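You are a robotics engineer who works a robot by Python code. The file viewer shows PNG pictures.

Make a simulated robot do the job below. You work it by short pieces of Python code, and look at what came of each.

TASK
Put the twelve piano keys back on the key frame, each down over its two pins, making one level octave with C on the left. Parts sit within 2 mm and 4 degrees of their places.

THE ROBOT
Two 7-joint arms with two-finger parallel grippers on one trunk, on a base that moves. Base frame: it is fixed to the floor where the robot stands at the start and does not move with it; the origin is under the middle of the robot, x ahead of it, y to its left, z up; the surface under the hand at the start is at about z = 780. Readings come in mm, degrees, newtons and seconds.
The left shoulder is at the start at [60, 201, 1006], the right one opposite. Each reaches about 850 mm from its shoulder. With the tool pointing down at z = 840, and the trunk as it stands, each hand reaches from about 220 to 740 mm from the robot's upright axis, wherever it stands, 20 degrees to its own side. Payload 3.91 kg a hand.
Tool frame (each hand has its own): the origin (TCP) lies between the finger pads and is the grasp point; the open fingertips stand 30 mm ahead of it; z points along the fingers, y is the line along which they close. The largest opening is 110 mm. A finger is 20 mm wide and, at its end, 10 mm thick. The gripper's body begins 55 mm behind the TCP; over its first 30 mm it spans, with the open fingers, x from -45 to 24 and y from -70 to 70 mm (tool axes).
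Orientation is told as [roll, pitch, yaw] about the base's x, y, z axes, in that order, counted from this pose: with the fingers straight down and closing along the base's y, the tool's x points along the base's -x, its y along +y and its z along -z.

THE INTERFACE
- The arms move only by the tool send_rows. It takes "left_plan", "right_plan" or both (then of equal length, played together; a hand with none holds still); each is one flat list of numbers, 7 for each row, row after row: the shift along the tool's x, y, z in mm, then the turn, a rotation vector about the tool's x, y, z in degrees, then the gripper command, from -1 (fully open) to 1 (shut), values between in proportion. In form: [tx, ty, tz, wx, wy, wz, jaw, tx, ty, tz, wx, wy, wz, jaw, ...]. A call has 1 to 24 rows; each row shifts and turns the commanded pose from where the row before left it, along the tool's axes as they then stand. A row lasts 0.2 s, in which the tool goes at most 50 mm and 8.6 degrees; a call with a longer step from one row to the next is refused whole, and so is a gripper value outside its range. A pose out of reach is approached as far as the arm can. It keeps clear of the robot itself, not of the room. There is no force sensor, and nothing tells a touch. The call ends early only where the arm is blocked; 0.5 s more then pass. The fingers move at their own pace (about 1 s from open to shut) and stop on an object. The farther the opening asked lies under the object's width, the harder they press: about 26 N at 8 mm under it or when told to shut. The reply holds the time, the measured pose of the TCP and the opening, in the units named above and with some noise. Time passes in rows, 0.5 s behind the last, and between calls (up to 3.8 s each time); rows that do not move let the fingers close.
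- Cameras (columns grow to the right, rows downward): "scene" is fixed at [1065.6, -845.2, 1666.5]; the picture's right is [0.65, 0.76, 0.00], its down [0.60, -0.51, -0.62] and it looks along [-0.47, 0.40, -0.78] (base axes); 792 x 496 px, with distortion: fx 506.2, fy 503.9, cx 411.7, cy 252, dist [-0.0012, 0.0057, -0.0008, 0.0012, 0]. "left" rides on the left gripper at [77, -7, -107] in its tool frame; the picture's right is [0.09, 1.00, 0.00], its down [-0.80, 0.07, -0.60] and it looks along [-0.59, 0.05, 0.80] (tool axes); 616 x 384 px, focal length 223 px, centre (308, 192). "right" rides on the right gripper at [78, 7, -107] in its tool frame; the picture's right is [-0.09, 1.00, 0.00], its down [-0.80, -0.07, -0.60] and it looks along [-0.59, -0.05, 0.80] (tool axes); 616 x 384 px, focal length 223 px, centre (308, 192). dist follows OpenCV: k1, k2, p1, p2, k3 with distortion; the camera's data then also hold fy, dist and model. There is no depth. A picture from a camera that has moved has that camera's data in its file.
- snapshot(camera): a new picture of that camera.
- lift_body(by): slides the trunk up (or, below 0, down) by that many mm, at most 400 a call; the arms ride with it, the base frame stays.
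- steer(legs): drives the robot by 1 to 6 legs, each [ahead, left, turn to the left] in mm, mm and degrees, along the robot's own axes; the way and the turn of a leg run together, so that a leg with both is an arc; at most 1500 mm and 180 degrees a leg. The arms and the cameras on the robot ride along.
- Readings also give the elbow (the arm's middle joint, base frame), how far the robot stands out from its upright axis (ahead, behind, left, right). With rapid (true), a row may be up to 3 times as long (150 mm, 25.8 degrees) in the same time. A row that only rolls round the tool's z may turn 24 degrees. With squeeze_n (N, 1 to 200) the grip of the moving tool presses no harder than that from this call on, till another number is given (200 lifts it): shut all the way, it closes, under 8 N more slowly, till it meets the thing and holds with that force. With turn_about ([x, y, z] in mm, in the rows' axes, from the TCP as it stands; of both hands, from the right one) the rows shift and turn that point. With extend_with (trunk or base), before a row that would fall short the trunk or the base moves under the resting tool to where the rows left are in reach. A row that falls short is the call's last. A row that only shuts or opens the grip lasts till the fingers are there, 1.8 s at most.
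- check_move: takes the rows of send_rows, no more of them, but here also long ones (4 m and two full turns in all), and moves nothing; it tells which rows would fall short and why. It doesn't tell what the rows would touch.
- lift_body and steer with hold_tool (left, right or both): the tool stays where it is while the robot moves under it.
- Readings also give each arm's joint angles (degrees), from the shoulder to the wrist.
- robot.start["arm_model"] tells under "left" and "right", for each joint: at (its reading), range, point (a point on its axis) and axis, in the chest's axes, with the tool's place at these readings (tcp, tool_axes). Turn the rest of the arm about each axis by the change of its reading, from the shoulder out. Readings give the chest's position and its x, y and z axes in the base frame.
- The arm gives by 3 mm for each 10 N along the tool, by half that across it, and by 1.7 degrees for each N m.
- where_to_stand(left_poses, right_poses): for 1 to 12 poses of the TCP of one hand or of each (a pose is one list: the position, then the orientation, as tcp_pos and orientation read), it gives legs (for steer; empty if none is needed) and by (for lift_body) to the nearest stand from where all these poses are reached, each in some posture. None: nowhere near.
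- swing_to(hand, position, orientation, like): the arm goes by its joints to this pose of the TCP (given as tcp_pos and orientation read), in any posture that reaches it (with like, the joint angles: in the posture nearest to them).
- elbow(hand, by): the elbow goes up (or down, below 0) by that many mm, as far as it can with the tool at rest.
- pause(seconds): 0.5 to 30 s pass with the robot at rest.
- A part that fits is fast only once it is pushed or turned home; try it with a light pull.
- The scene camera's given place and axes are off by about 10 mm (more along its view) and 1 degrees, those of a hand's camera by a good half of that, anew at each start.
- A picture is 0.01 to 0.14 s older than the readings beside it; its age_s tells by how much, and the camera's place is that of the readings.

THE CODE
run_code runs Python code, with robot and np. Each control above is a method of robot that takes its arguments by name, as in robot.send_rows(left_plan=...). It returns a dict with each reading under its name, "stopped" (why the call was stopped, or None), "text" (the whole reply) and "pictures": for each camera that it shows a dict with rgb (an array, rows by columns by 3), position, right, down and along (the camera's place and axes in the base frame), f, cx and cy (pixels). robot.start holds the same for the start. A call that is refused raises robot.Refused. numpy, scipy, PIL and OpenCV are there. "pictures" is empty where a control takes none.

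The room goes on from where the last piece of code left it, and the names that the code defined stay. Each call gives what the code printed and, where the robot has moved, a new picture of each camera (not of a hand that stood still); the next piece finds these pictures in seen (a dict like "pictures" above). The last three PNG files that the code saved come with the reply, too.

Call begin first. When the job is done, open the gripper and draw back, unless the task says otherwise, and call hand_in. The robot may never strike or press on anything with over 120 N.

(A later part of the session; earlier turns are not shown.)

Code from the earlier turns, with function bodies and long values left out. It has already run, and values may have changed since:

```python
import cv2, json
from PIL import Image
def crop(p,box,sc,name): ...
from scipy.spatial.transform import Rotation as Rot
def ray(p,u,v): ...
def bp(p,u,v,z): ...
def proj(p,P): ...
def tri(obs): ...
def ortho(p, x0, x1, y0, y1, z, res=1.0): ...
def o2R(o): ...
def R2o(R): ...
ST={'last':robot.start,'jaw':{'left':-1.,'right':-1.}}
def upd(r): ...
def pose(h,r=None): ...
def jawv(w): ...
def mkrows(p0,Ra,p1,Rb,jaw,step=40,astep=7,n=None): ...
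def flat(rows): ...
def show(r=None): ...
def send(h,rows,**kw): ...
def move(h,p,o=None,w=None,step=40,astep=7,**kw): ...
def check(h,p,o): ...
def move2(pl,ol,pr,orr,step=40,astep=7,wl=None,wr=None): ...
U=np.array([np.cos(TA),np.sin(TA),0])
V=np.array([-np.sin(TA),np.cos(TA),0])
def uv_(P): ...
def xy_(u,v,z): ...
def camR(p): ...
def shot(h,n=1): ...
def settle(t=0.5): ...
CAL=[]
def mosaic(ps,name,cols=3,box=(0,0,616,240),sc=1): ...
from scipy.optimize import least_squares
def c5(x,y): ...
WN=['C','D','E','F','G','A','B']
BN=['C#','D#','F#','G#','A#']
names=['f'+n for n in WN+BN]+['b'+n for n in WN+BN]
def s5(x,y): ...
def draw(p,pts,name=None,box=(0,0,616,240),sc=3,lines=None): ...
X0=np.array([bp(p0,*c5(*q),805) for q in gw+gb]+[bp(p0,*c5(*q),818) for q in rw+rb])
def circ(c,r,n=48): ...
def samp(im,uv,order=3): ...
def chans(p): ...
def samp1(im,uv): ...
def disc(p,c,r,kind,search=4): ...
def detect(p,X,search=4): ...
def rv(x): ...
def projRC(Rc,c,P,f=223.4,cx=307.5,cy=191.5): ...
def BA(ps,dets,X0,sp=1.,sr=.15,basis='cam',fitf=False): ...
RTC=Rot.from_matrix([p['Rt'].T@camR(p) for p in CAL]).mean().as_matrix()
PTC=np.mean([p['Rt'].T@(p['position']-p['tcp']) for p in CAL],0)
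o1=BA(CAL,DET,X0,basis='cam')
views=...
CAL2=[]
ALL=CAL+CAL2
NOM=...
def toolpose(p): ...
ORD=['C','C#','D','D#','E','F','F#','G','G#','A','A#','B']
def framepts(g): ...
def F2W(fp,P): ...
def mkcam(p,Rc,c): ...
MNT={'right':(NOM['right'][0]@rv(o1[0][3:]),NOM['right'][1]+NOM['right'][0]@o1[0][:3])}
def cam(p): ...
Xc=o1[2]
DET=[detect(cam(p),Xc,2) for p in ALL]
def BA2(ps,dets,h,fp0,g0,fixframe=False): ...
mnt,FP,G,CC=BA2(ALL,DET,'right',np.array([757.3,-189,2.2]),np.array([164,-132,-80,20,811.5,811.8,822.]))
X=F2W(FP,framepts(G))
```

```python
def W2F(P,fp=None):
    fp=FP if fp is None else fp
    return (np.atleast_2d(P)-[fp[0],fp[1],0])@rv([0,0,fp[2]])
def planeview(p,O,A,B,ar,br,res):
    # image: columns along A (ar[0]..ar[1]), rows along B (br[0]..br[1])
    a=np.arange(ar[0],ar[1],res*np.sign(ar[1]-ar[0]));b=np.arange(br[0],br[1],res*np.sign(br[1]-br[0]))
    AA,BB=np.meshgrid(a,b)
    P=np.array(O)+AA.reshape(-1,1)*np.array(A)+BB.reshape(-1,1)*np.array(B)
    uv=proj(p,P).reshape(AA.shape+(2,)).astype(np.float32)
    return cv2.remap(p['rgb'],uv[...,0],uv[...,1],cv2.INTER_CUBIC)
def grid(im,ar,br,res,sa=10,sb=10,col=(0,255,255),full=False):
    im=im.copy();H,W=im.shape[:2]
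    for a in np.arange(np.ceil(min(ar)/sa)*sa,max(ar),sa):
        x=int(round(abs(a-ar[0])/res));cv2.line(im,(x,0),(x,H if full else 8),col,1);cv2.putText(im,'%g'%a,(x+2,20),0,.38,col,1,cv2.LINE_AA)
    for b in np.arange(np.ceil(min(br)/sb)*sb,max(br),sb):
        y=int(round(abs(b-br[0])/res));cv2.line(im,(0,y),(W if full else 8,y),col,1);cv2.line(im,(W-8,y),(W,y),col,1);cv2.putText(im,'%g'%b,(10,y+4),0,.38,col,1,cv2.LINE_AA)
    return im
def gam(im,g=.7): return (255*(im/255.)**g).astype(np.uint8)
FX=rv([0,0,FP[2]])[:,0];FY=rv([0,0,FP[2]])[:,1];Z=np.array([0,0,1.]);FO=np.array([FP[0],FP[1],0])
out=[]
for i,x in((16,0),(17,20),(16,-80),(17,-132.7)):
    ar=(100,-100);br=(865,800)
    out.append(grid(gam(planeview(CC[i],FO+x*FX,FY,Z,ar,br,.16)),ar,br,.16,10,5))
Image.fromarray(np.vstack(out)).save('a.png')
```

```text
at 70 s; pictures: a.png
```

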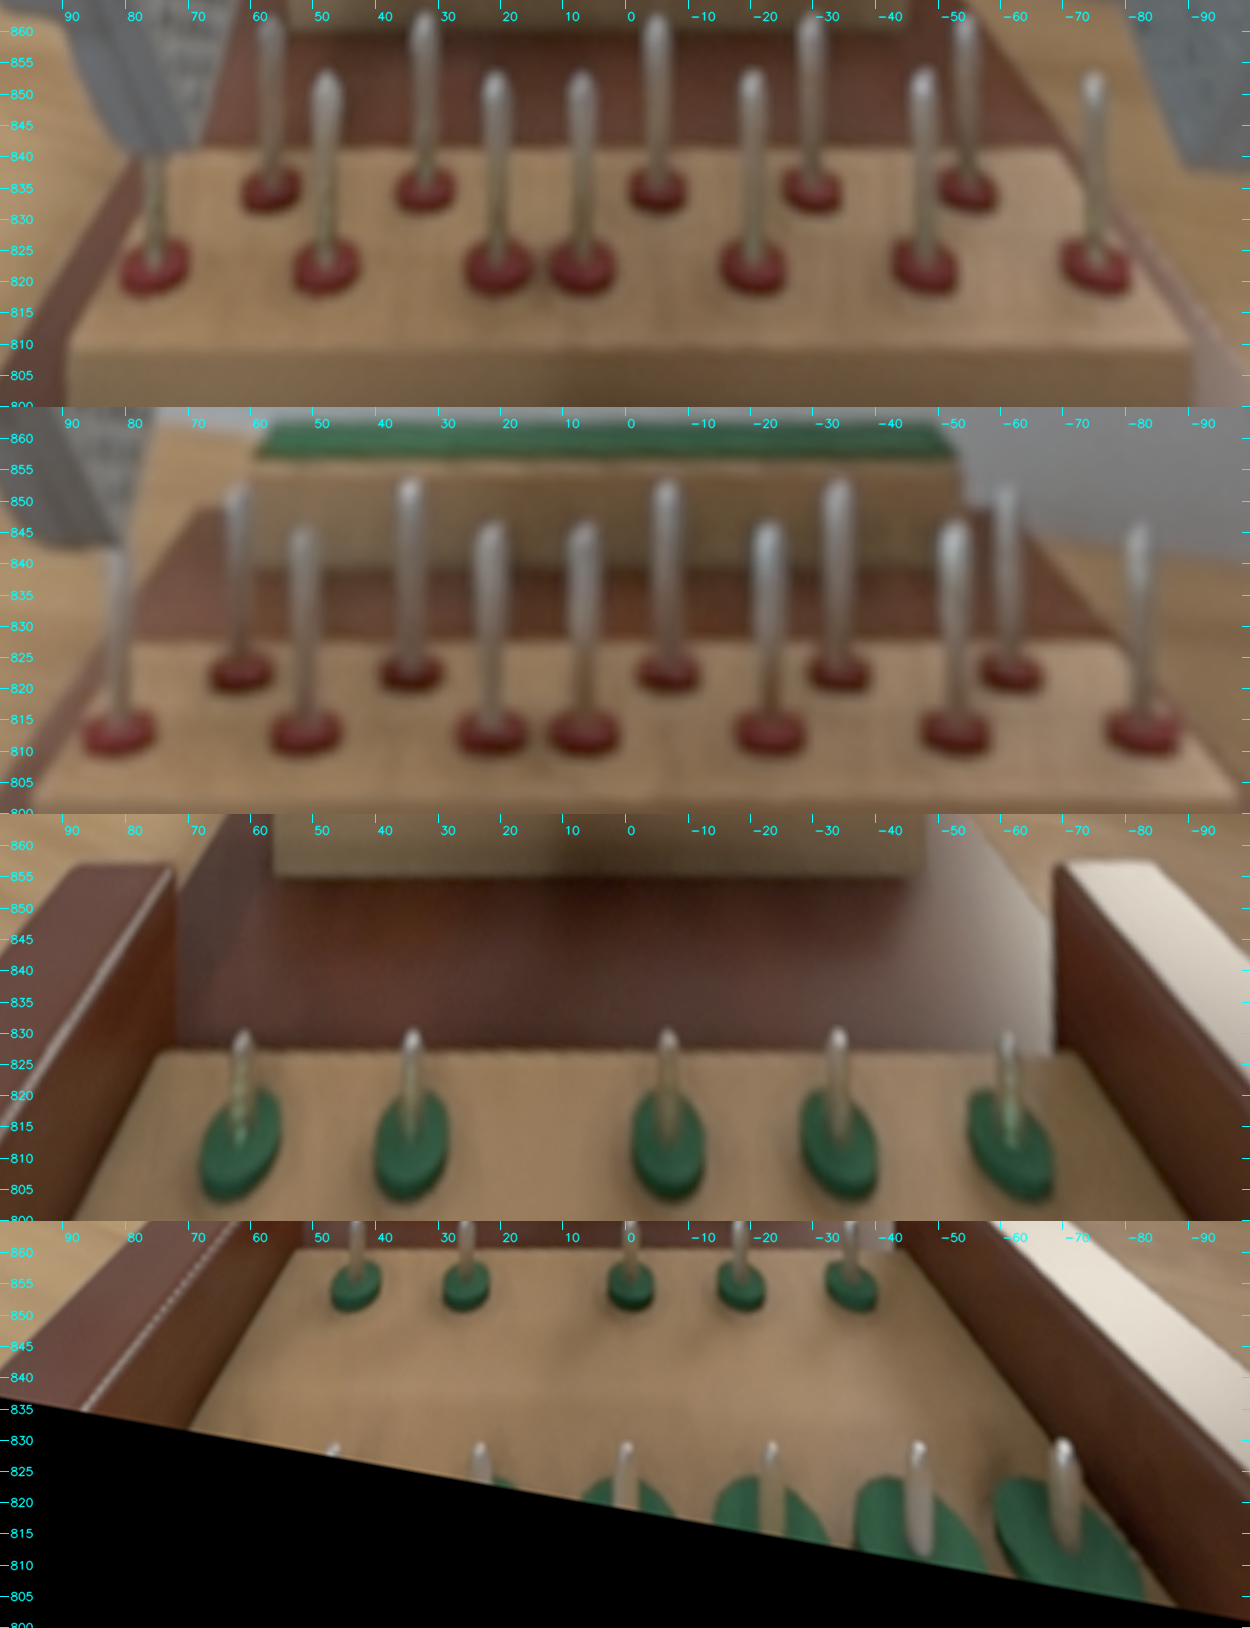

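```python
out=[]
for i,y in((7,84),(10,-84),(7,-84),(10,84)):
    ar=(-180,200);br=(880,775)
    out.append(grid(gam(planeview(CC[i],FO+y*FY,FX,Z,ar,br,.3)),ar,br,.3,10,10))
Image.fromarray(np.vstack(out)).save('a.png')
TRAY=[]
views=[(xy_(u,v,z),[0,0,yaw]) for u,v,z,yaw in[(820,-330,960,-22),(720,-390,960,-22),(600,-390,960,-22),(560,-370,950,67),(700,-370,950,67),(840,-370,950,67)]]
for P,o in views:
    c=check('right',P,o)
    if 'every row is in reach' not in c: print(P,o,c);continue
    move('right',P,o);settle()
    TRAY.append(cam(shot('right',3)))
show()
mosaic(TRAY,'b.png')
```

```text
left [391.3, 96.2, 1088.3] [0.1, 0.3, 23.6] w 110.0 q [-31.8, 17.0, -7.8, 88.0, -16.0, 84.0, 26.9] el [82.0, 114.7, 1327.5]
right [637.2, -660.9, 948.8] [0.1, 0.1, 67.1] w 109.9 q [41.6, 31.4, -23.3, 58.4, 2.0, 74.7, -103.6] el [392.0, -482.8, 1239.0]
base [55.2, -179.7, 23.8] chest [55.7, -184.4, 1005.5] out [472.0, 287.0, 333.0, 745.0] t 84.0 stopped None
at 84 s; pictures: scene, right, a.png, b.png
```

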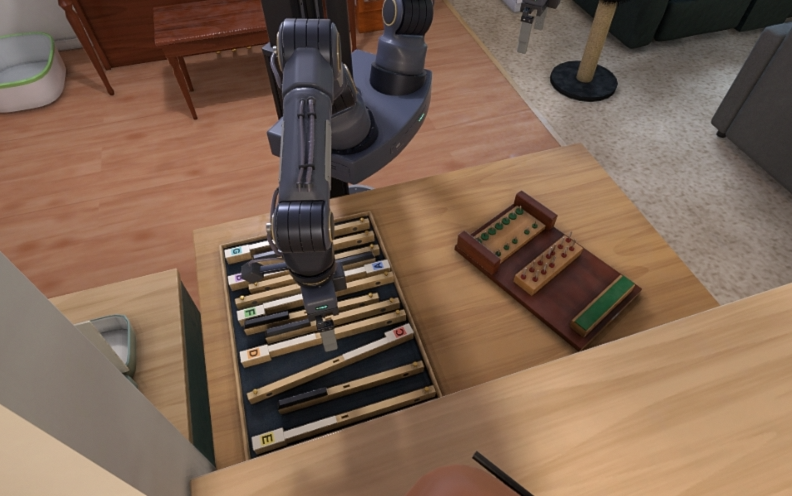

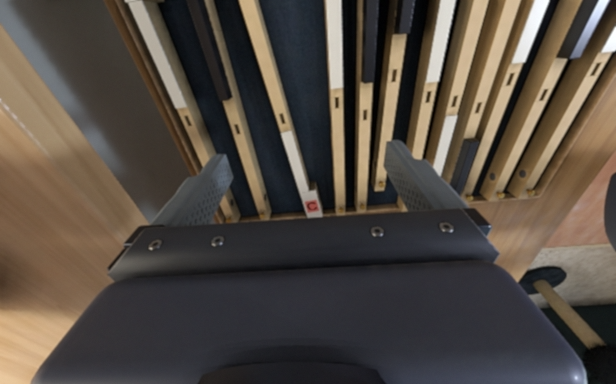

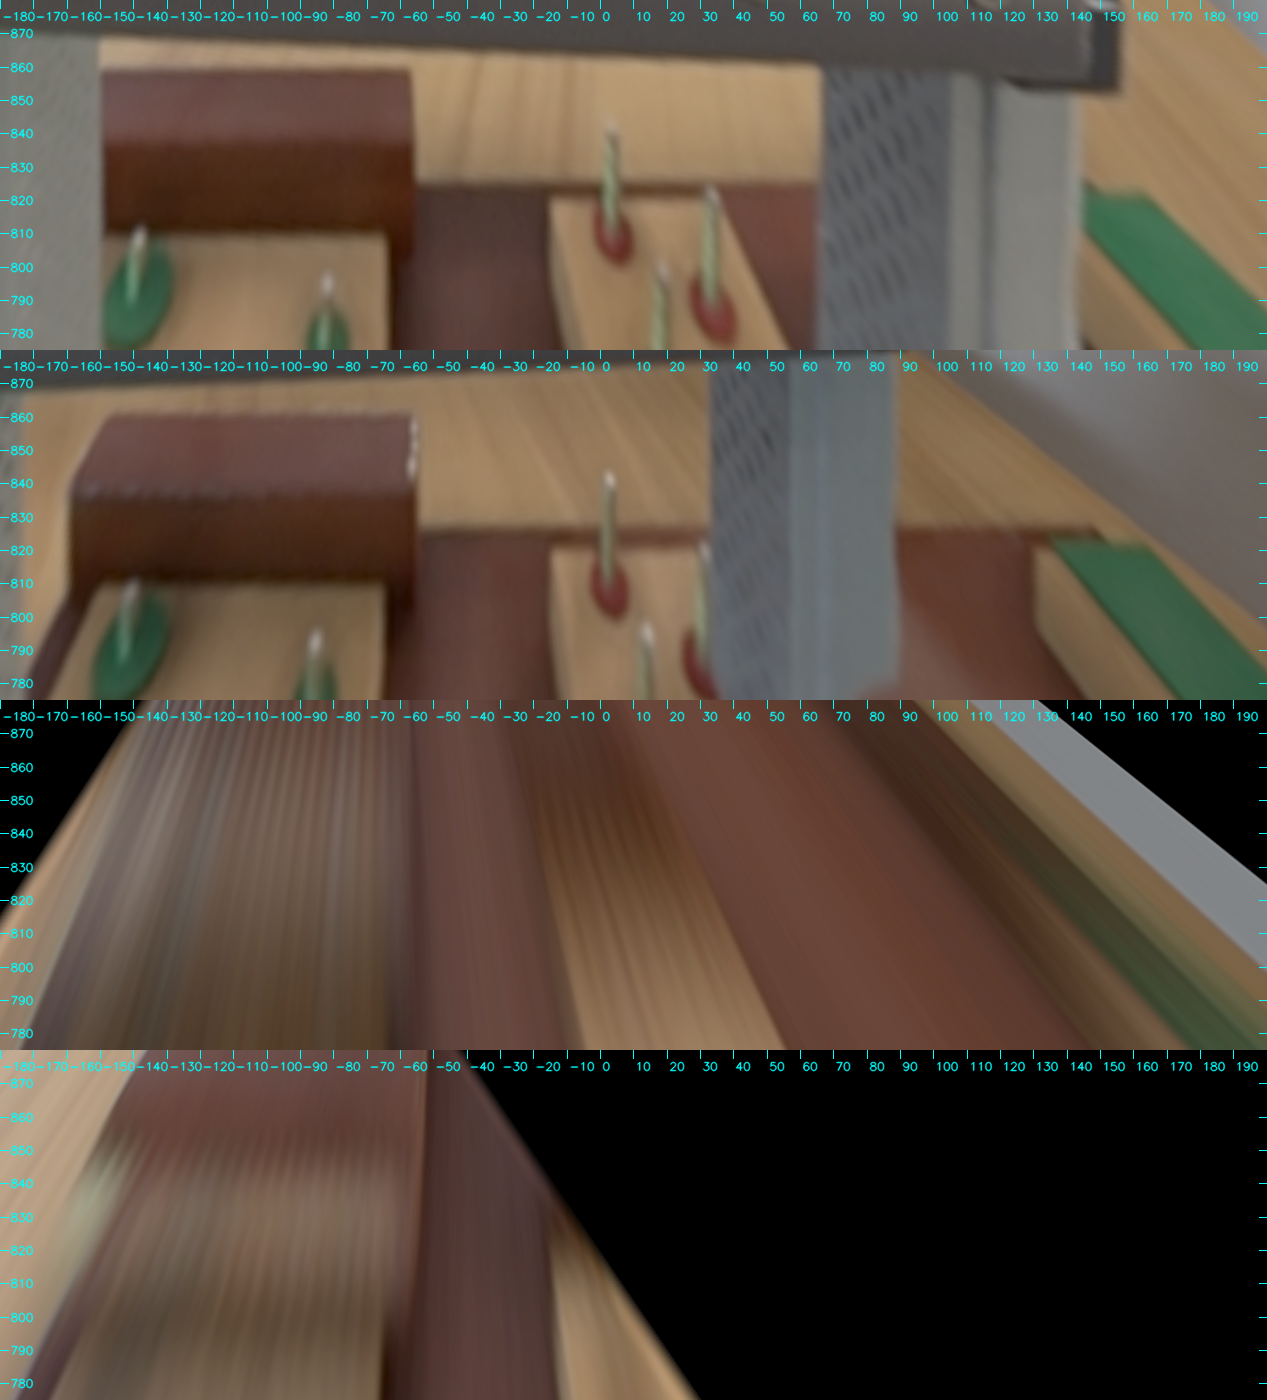

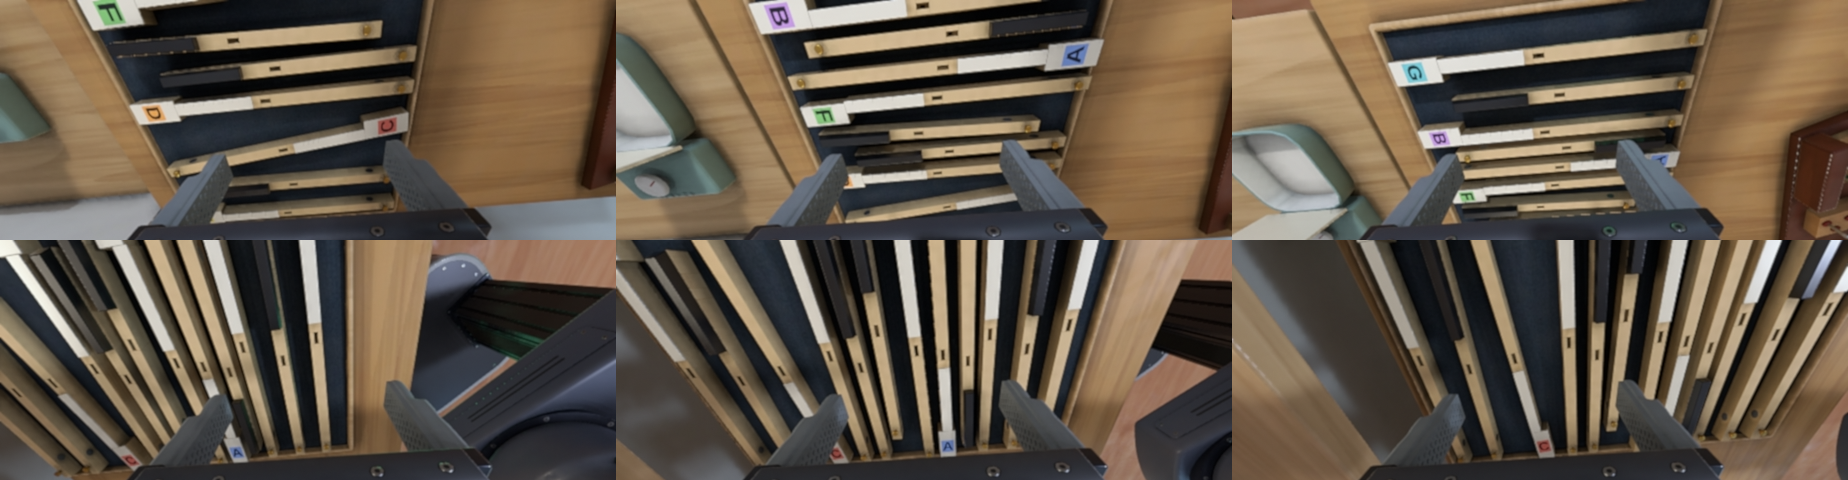

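```python
T=TRAY
# slot pixels (mosaic -> picture)
print('D',uv_(tri([(T[0],265,101),(T[5],337,102)])),uv_(tri([(T[0],265,101),(T[4],831-616,356-240)])))
print('F',uv_(tri([(T[1],936-616,98),(T[4],916-616,344-240)])))
print('G',uv_(tri([(T[2],1538-1232,56),(T[3],316,338-240)])))
def trayview(p,z,ur=(1010,480),vr=(-200,-590),res=.4):
    return grid(planeview(p,[0,0,z],V,U,vr,ur,res),vr,ur,res,20,20)
Image.fromarray(np.hstack([trayview(T[0],811),trayview(T[1],811)])).save('a.png')
Image.fromarray(np.hstack([trayview(T[2],811),trayview(T[5],811)])).save('b.png')
```

```text
D [ 806.99 -376.6   809.46] [ 805.98 -376.26  808.8 ]
F [ 710.64 -374.79  794.66]
G [ 547.5  -383.91  809.82]
at 84 s; pictures: a.png, b.png
```

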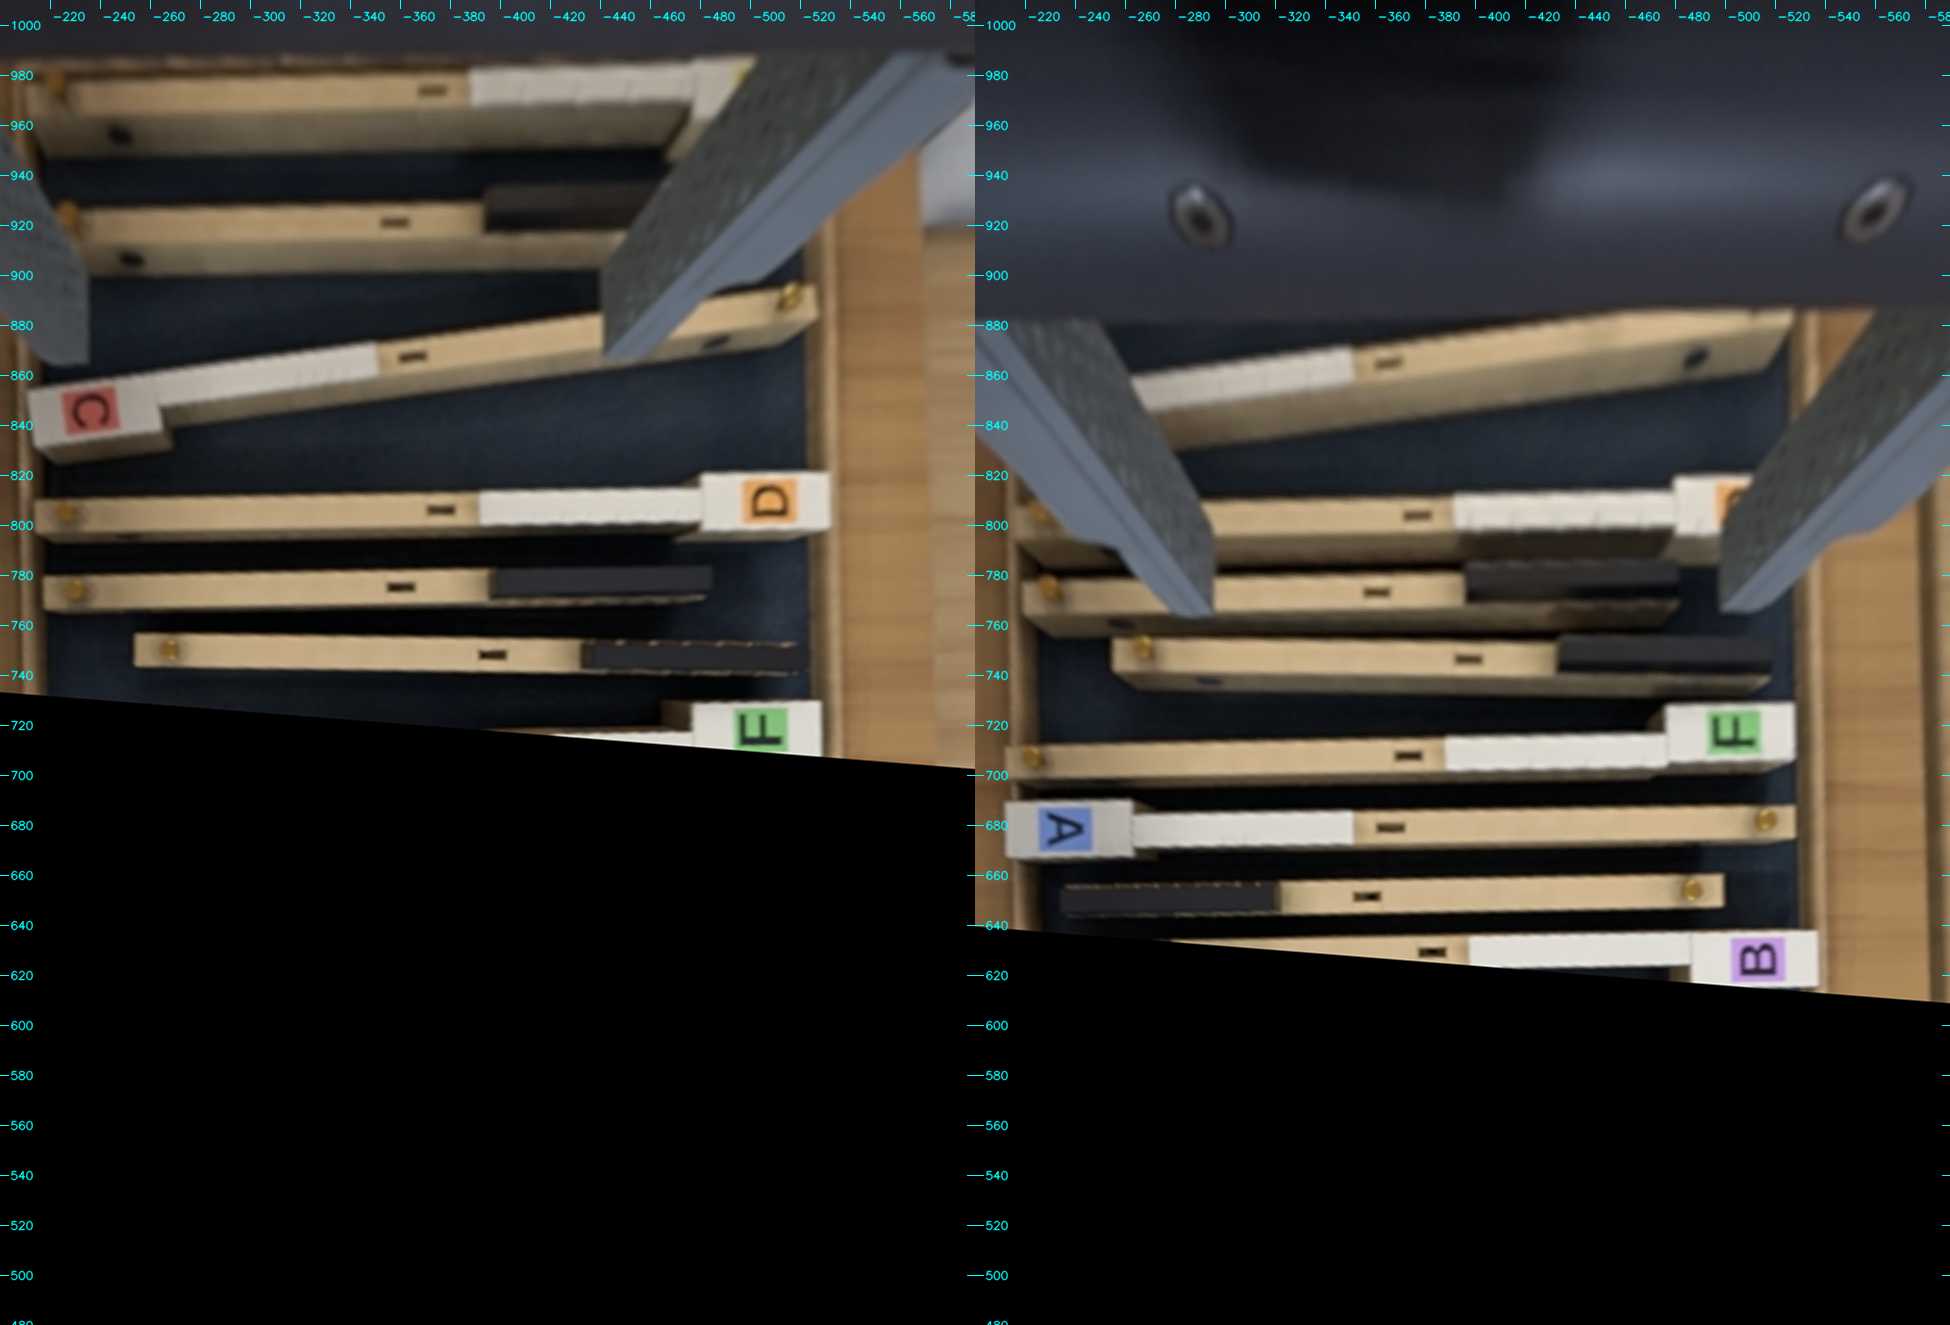

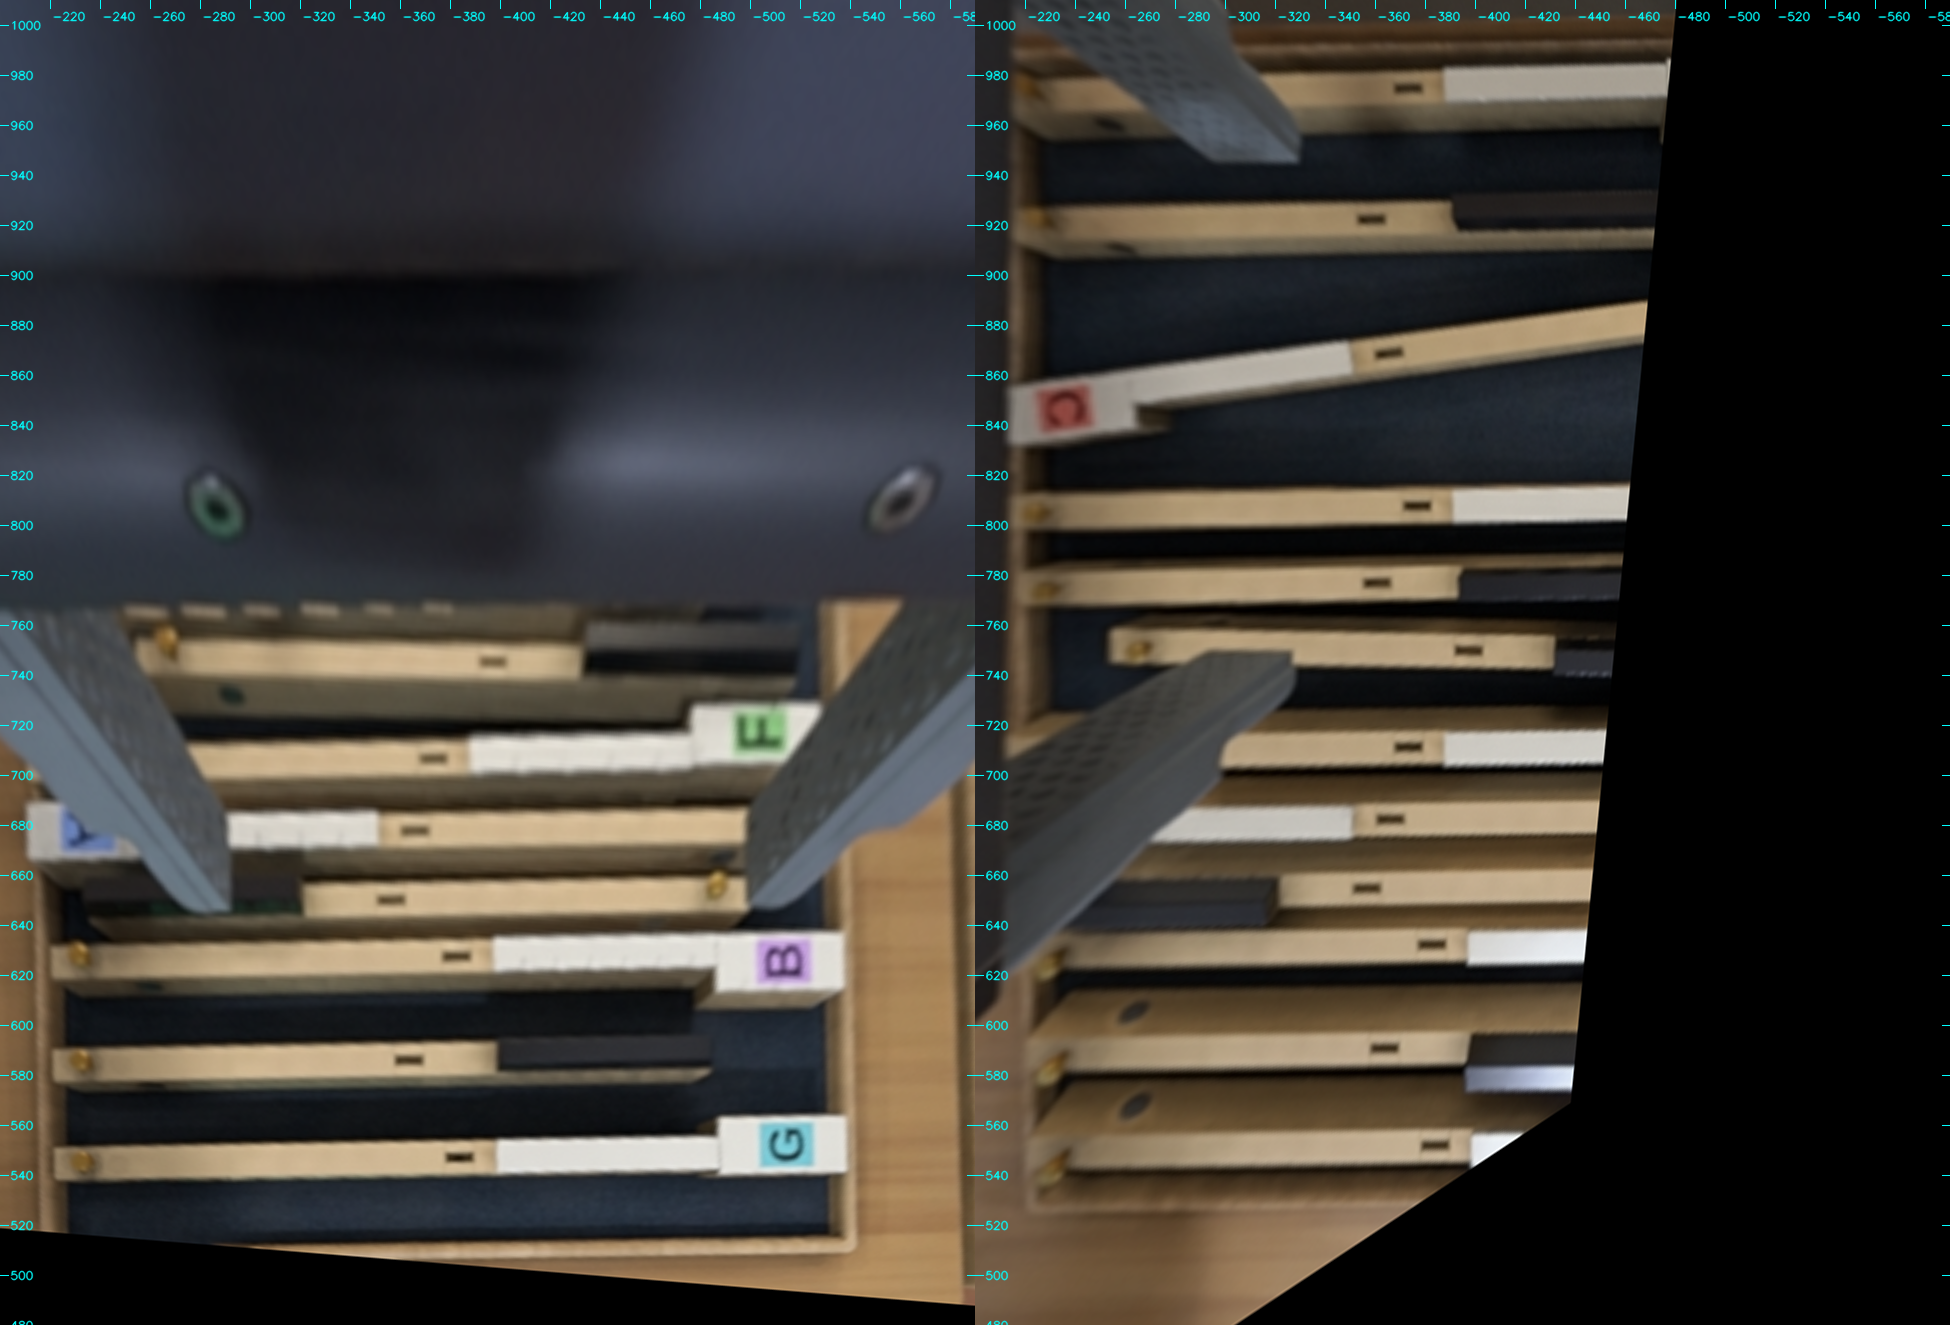

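```python
CALL=[]
views=[([600,-100,960],[0,0,0]),([630,-130,930],[0,0,-20]),([660,-170,920],[0,-15,0]),([680,-190,915],[0,-30,0]),([690,-120,920],[0,-20,-45]),([690,-90,920],[0,-25,-80]),
 ([640,-130,925],[-25,-10,0]),([650,-160,925],[0,-15,25]),([610,-150,940],[0,5,0]),([620,-170,925],[15,-20,0]),([660,-60,930],[0,-35,-60])]
for P,o in views:
    c=check('left',P,o)
    if 'every row is in reach' not in c: print(P,o,c);continue
    move('left',P,o);settle()
    CALL.append(shot('left',3))
move('left',[560,0,980],[0,-10,-30])
NOM['left']=(Rot.from_matrix([p['Rt'].T@camR(p) for p in CALL]).mean().as_matrix(),np.mean([p['Rt'].T@(p['position']-p['tcp']) for p in CALL],0))
MNT['left']=NOM['left'];print(NOM['left'])
mosaic([draw(p,proj(cam(p),X),sc=1) for p in CALL],'a.png')
```

```text
(array([[ 0.09, -0.8 , -0.59],
       [ 1.  ,  0.07,  0.05],
       [ 0.  , -0.59,  0.8 ]]), array([  77.97,   -5.49, -106.53]))
at 111 s; pictures: scene, left, a.png
```

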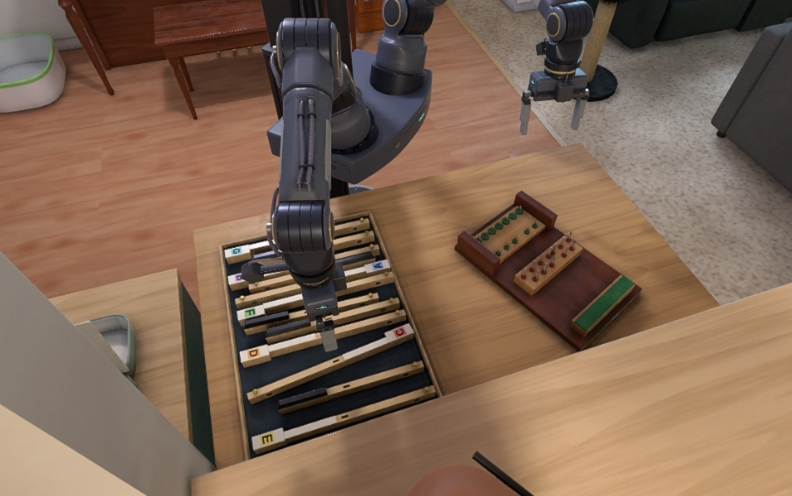

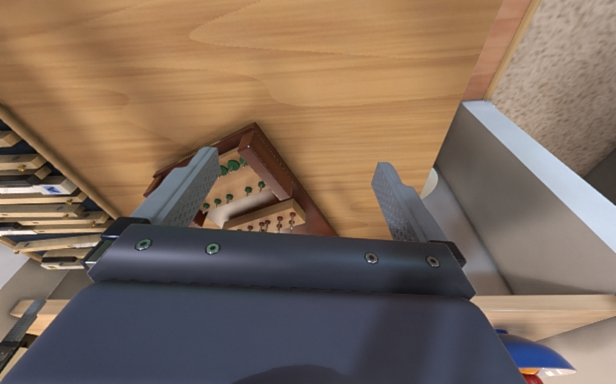

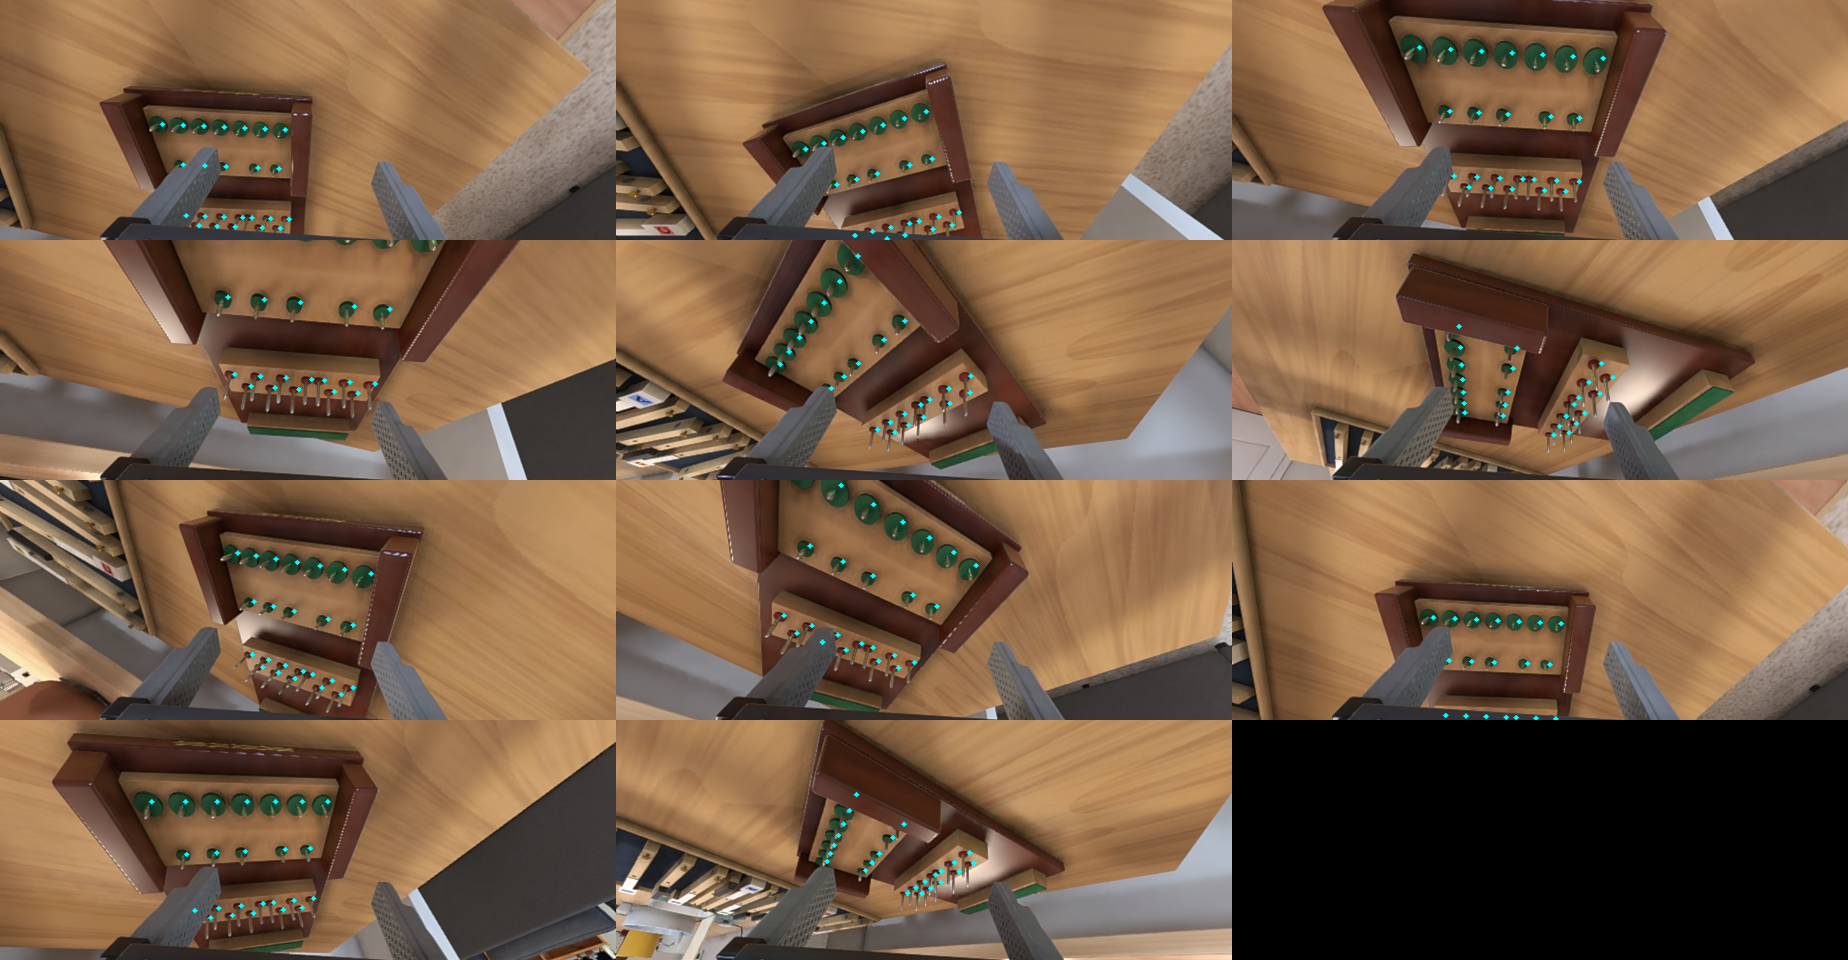

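```python
MNT['left']=(NOM['left'][0]@rv([0,1.0,0]),NOM['left'][1])
for it in range(3):
    DL=[detect(cam(p),X,4 if it==0 else 2) for p in CALL];print([len(d) for d in DL])
    keep=[i for i,d in enumerate(DL) if len(d)>5]
    mnt,fpl,gl,CL=BA2([CALL[i] for i in keep],[DL[i] for i in keep],'left',FP,G,True)
    MNT['left']=mnt;print(mnt[1])
import pickle
def save(): pickle.dump(dict(MNT=MNT,NOM=NOM,FP=FP,G=G),open('cal.pkl','wb'))
save()
```

```text
[18, 17, 23, 17, 20, 18, 21, 20, 11, 21, 18]
m [ 3.39  5.08 -2.62 -0.11 -0.6  -0.22] sd [0.35 0.49 0.21 0.04 0.09 0.08] fp [ 756.78 -188.48    2.02] g [ 164.04 -132.65  -79.83   19.95  811.62  811.83  822.24] rms 0.37403927207180726 D [0.34 0.41 0.27 0.02 0.05 0.02]
[  81.37   -0.41 -109.14]
[18, 17, 23, 17, 21, 19, 21, 20, 11, 21, 18]
m [-0.03 -0.07  0.02  0.01  0.03 -0.04] sd [0.35 0.49 0.21 0.04 0.09 0.07] fp [ 756.8  -188.4     2.07] g [ 164.04 -132.65  -79.83   19.95  811.62  811.83  822.24] rms 0.14317724410395585 D [0.32 0.4  0.27 0.01 0.05 0.02]
[  81.33   -0.49 -109.12]
[18, 17, 23, 17, 21, 19, 20, 20, 11, 21, 18]
m [-0.    0.11  0.01 -0.   -0.03  0.02] sd [0.35 0.49 0.21 0.04 0.1  0.08] fp [ 756.77 -188.45    2.03] g [ 164.04 -132.65  -79.83   19.95  811.62  811.83  822.24] rms 0.14684126294889155 D [0.32 0.4  0.28 0.02 0.05 0.02]
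[  81.33   -0.37 -109.11]
at 111 s; pictures: none, as the robot has not moved
```

```python
print(check('right',[565,-330,905],[0,0,-70]))
move('right',[590,-420,950],[0,0,-20],w=20)
move('right',[565,-330,905],[0,0,-70])
print(check('left',[520,-200,905],[0,-60,-70]))
move('left',[500,-120,960],[0,-45,-70])
move('left',[520,-200,905],[0,-60,-70]);settle();show()
pl=cam(shot('left',3));pr=cam(shot('right',3))
t,Rt=toolpose(pr)
ar=(-60,60);br=(-80,50)
a=grid(gam(planeview(pl,t+Rt[:,0]*8,Rt[:,1],Rt[:,2],ar,br,.15)),ar,br,.15,5,5)
Image.fromarray(a).save('a.png')
```

```text
every row is in reach
every row is in reach
left [518.4, -201.3, 904.3] [-0.7, -60.1, -69.2] w 110.0 q [2.5, 67.6, 47.7, 96.6, -14.5, 15.7, -62.7] el [293.1, 201.7, 1126.2]
right [565.5, -332.3, 906.2] [0.1, 0.3, -69.9] w 20.4 q [-20.3, 23.0, -45.0, 106.6, -3.1, 49.2, 74.2] el [331.4, -352.6, 1313.2]
base [55.2, -179.7, 23.8] chest [55.3, -183.2, 1007.0] out [493.0, 287.0, 325.0, 392.0] t 119.6 stopped None
at 120 s; pictures: scene, right, left, a.png
```

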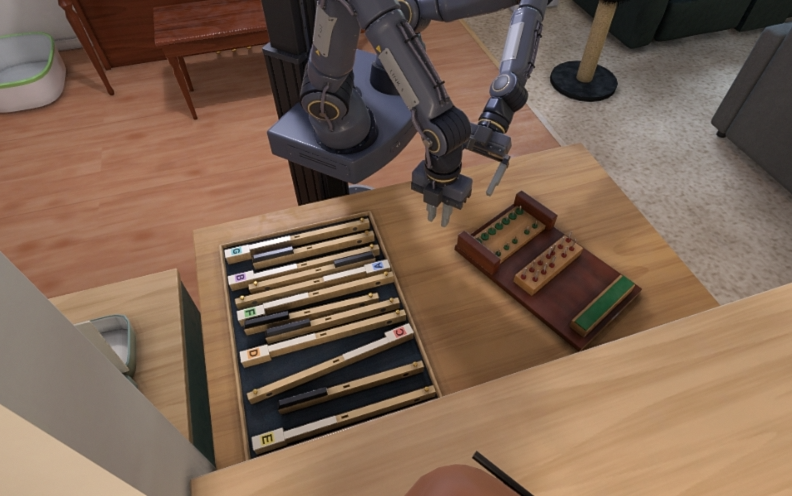

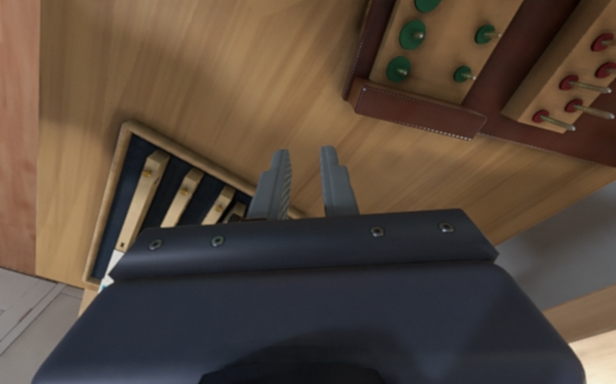

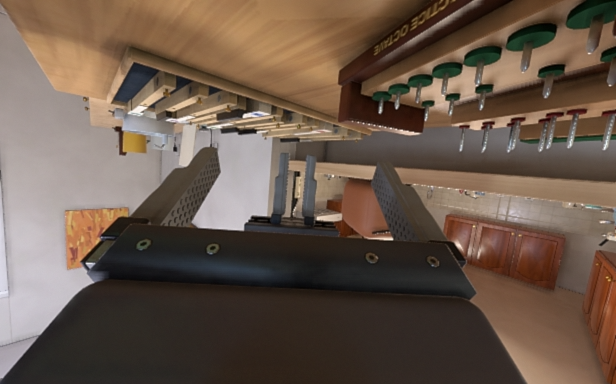

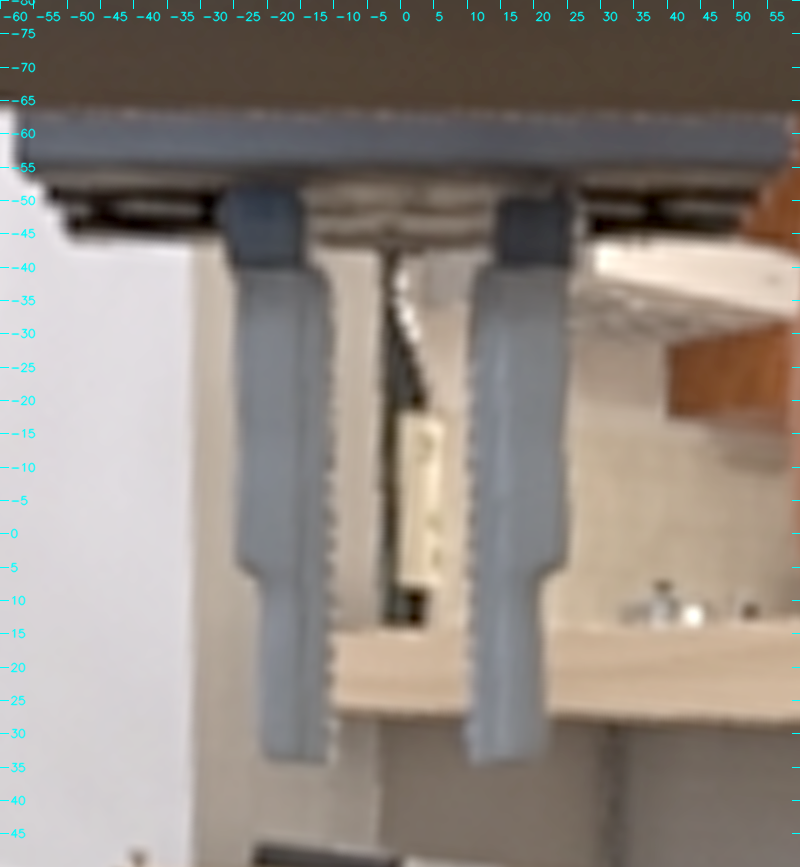

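```python
def toolcam(p):
    Rm,Pm=MNT[p['hand']];return mkcam(p,Rm,Pm)
move('right',[565,-330,905],[0,0,-160],astep=8.4);settle()
pl2=cam(shot('left',3));pr2=cam(shot('right',3));t2,Rt2=toolpose(pr2);show()
ar=(-30,30);br=(-20,45)
a=grid(gam(planeview(pl2,t2+Rt2[:,1]*-15*np.sign(Rt2[:,1]@(t2-pl2['position'])),Rt2[:,0],Rt2[:,2],ar,br,.1)),ar,br,.1,5,5)
Image.fromarray(a).save('a.png');print(pl2['position'],t2)
out=[]
for p,y in((pr,-10.2),(CAL[0],-55),(CAL[0],55)):
    out.append(grid(gam(planeview(toolcam(p),[0,y,0],[1,0,0],[0,0,1],ar,br,.1)),ar,br,.1,5,5))
Image.fromarray(np.hstack(out)).save('b.png')
```

```text
left [518.4, -201.2, 904.4] [-0.7, -60.1, -69.2] w 110.0 q [2.5, 67.4, 47.8, 96.6, -14.4, 15.8, -62.6] el [290.1, 199.9, 1124.2]
right [564.4, -327.5, 904.7] [0.0, -0.1, -159.8] w 20.4 q [-36.1, 34.1, -69.0, 106.8, 17.7, 51.0, 147.0] el [327.3, -274.6, 1309.2]
base [55.2, -179.7, 23.8] chest [55.6, -183.5, 1006.0] out [513.0, 287.0, 325.0, 395.0] t 122.6 stopped None
[471.12 -73.79 887.89] [ 564.5  -328.08  907.55]
at 123 s; pictures: scene, right, a.png, b.png
```

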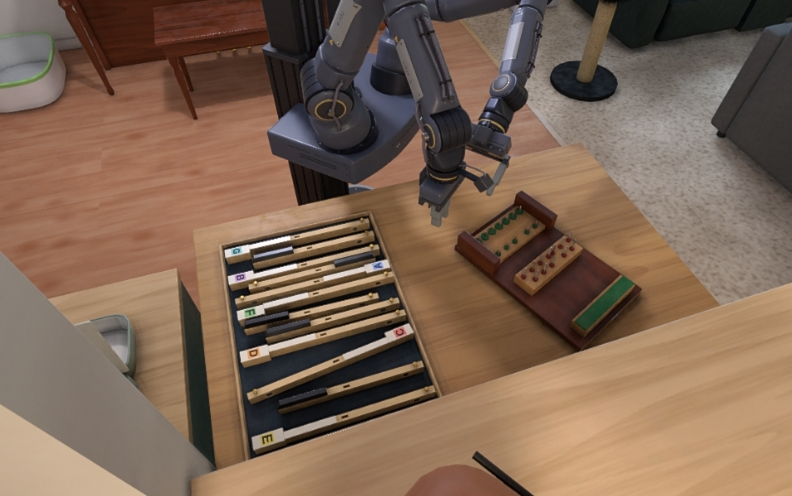

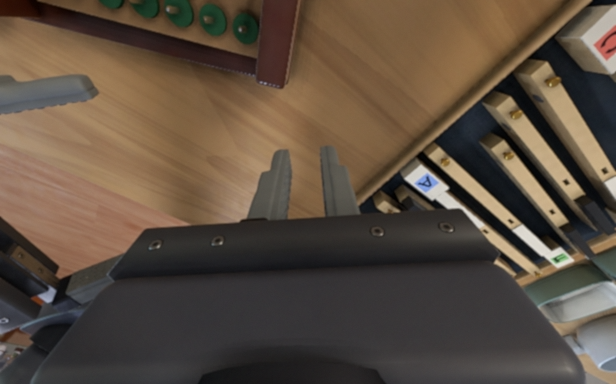

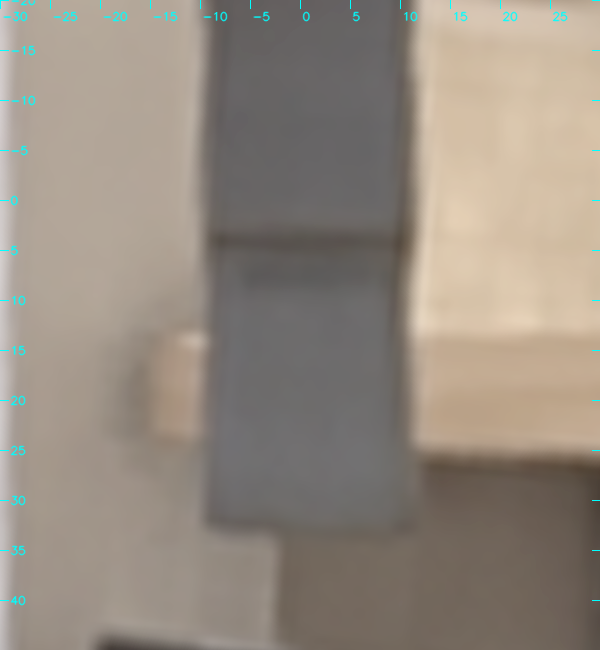

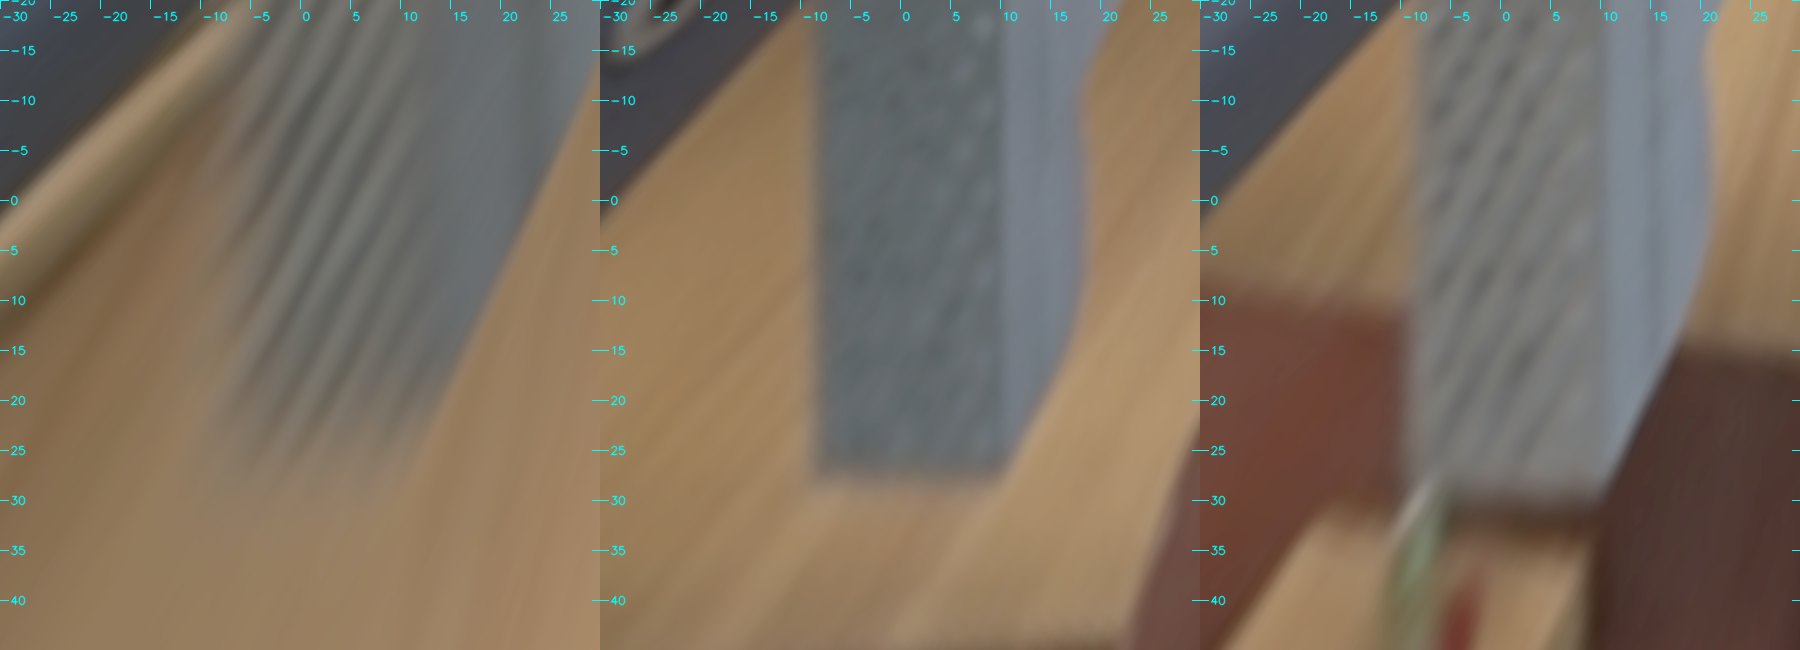

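```python
_tp=toolpose
def toolpose(p):
    if 'tool' not in p: p['tool']=_tp(p)
    return p['tool']
EST={}
def est(h):
    p=shot(h,1);return toolpose(p)
def goto(h,p,o=None,w=None,step=40,astep=7,cur=None,**kw):
    p0,Ra=cur if cur is not None else est(h)
    Rb=Ra if o is None else (o if np.shape(o)==(3,3) else o2R(o))
    if w is not None: ST['jaw'][h]=jawv(w)
    return send(h,mkrows(p0,Ra,np.array(p,float),Rb,ST['jaw'][h],step,astep),**kw)
def rel(h,d,dR=None,w=None,step=40,astep=7,**kw):
    p0,Ra=pose(h)
    if w is not None: ST['jaw'][h]=jawv(w)
    Rb=Ra if dR is None else dR@Ra
    return send(h,mkrows(p0,Ra,p0+np.array(d,float),Rb,ST['jaw'][h],step,astep),**kw)
def yawv(a): return np.array([np.cos(np.radians(a)),np.sin(np.radians(a)),0])
ZK=807.
KEYS={'G':(547,-384,68.7,'w'),'k1':(586.5,-364,68.5,'b'),'B':(629,-383,68.6,'w'),'k2':(652,-357,-111.3,'b'),'A':(680,-366,-111.5,'w'),'F':(708.5,-373,68.7,'w'),
 'k3':(748,-397,67.2,'b'),'k4':(775,-360,68.7,'b'),'D':(806.5,-376,68.5,'w'),'C':(869,-365,-104.5,'w'),'k5':(924,-358,68.6,'b'),'E':(977,-373,68.6,'w')}
KP={n:dict(P=xy_(u,v,ZK),yaw=y,kind=k) for n,(u,v,y,k) in KEYS.items()}
GX={'w':-30.,'b':-50.}
move('left',[470,-20,960],[0,-45,-60])
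k=KP['G'];P=k['P']+GX['w']*yawv(k['yaw'])
goto('right',[520,-430,930],[0,0,-111],astep=8)
goto('right',P+[0,0,60],[0,0,k['yaw']-180]);settle();show()
p=cam(shot('right',3))
def keyview(c,k,ar=(-110,75),br=(30,-30),res=.125,dz=0):
    return grid(planeview(c,k['P']+[0,0,dz],yawv(k['yaw']),yawv(k['yaw']+90),ar,br,res),ar,br,res,10,5)
Image.fromarray(keyview(p,k)).save('a.png')
```

```text
left [472.4, -19.7, 960.5] [-0.2, -44.9, -60.2] w 110.0 q [19.2, 39.5, 47.7, 105.6, -11.1, 33.2, -58.2] el [150.4, 249.0, 1226.3]
right [348.4, -590.6, 868.7] [0.3, 0.0, -111.1] w 20.4 q [-15.5, -25.0, -79.2, 125.2, -45.2, 48.4, 95.8] el [119.4, -530.0, 1281.2]
base [55.2, -179.7, 23.8] chest [54.9, -183.9, 1007.1] out [519.0, 287.0, 434.0, 548.0] t 129.2 stopped None
at 129 s; pictures: scene, right, left, a.png
```

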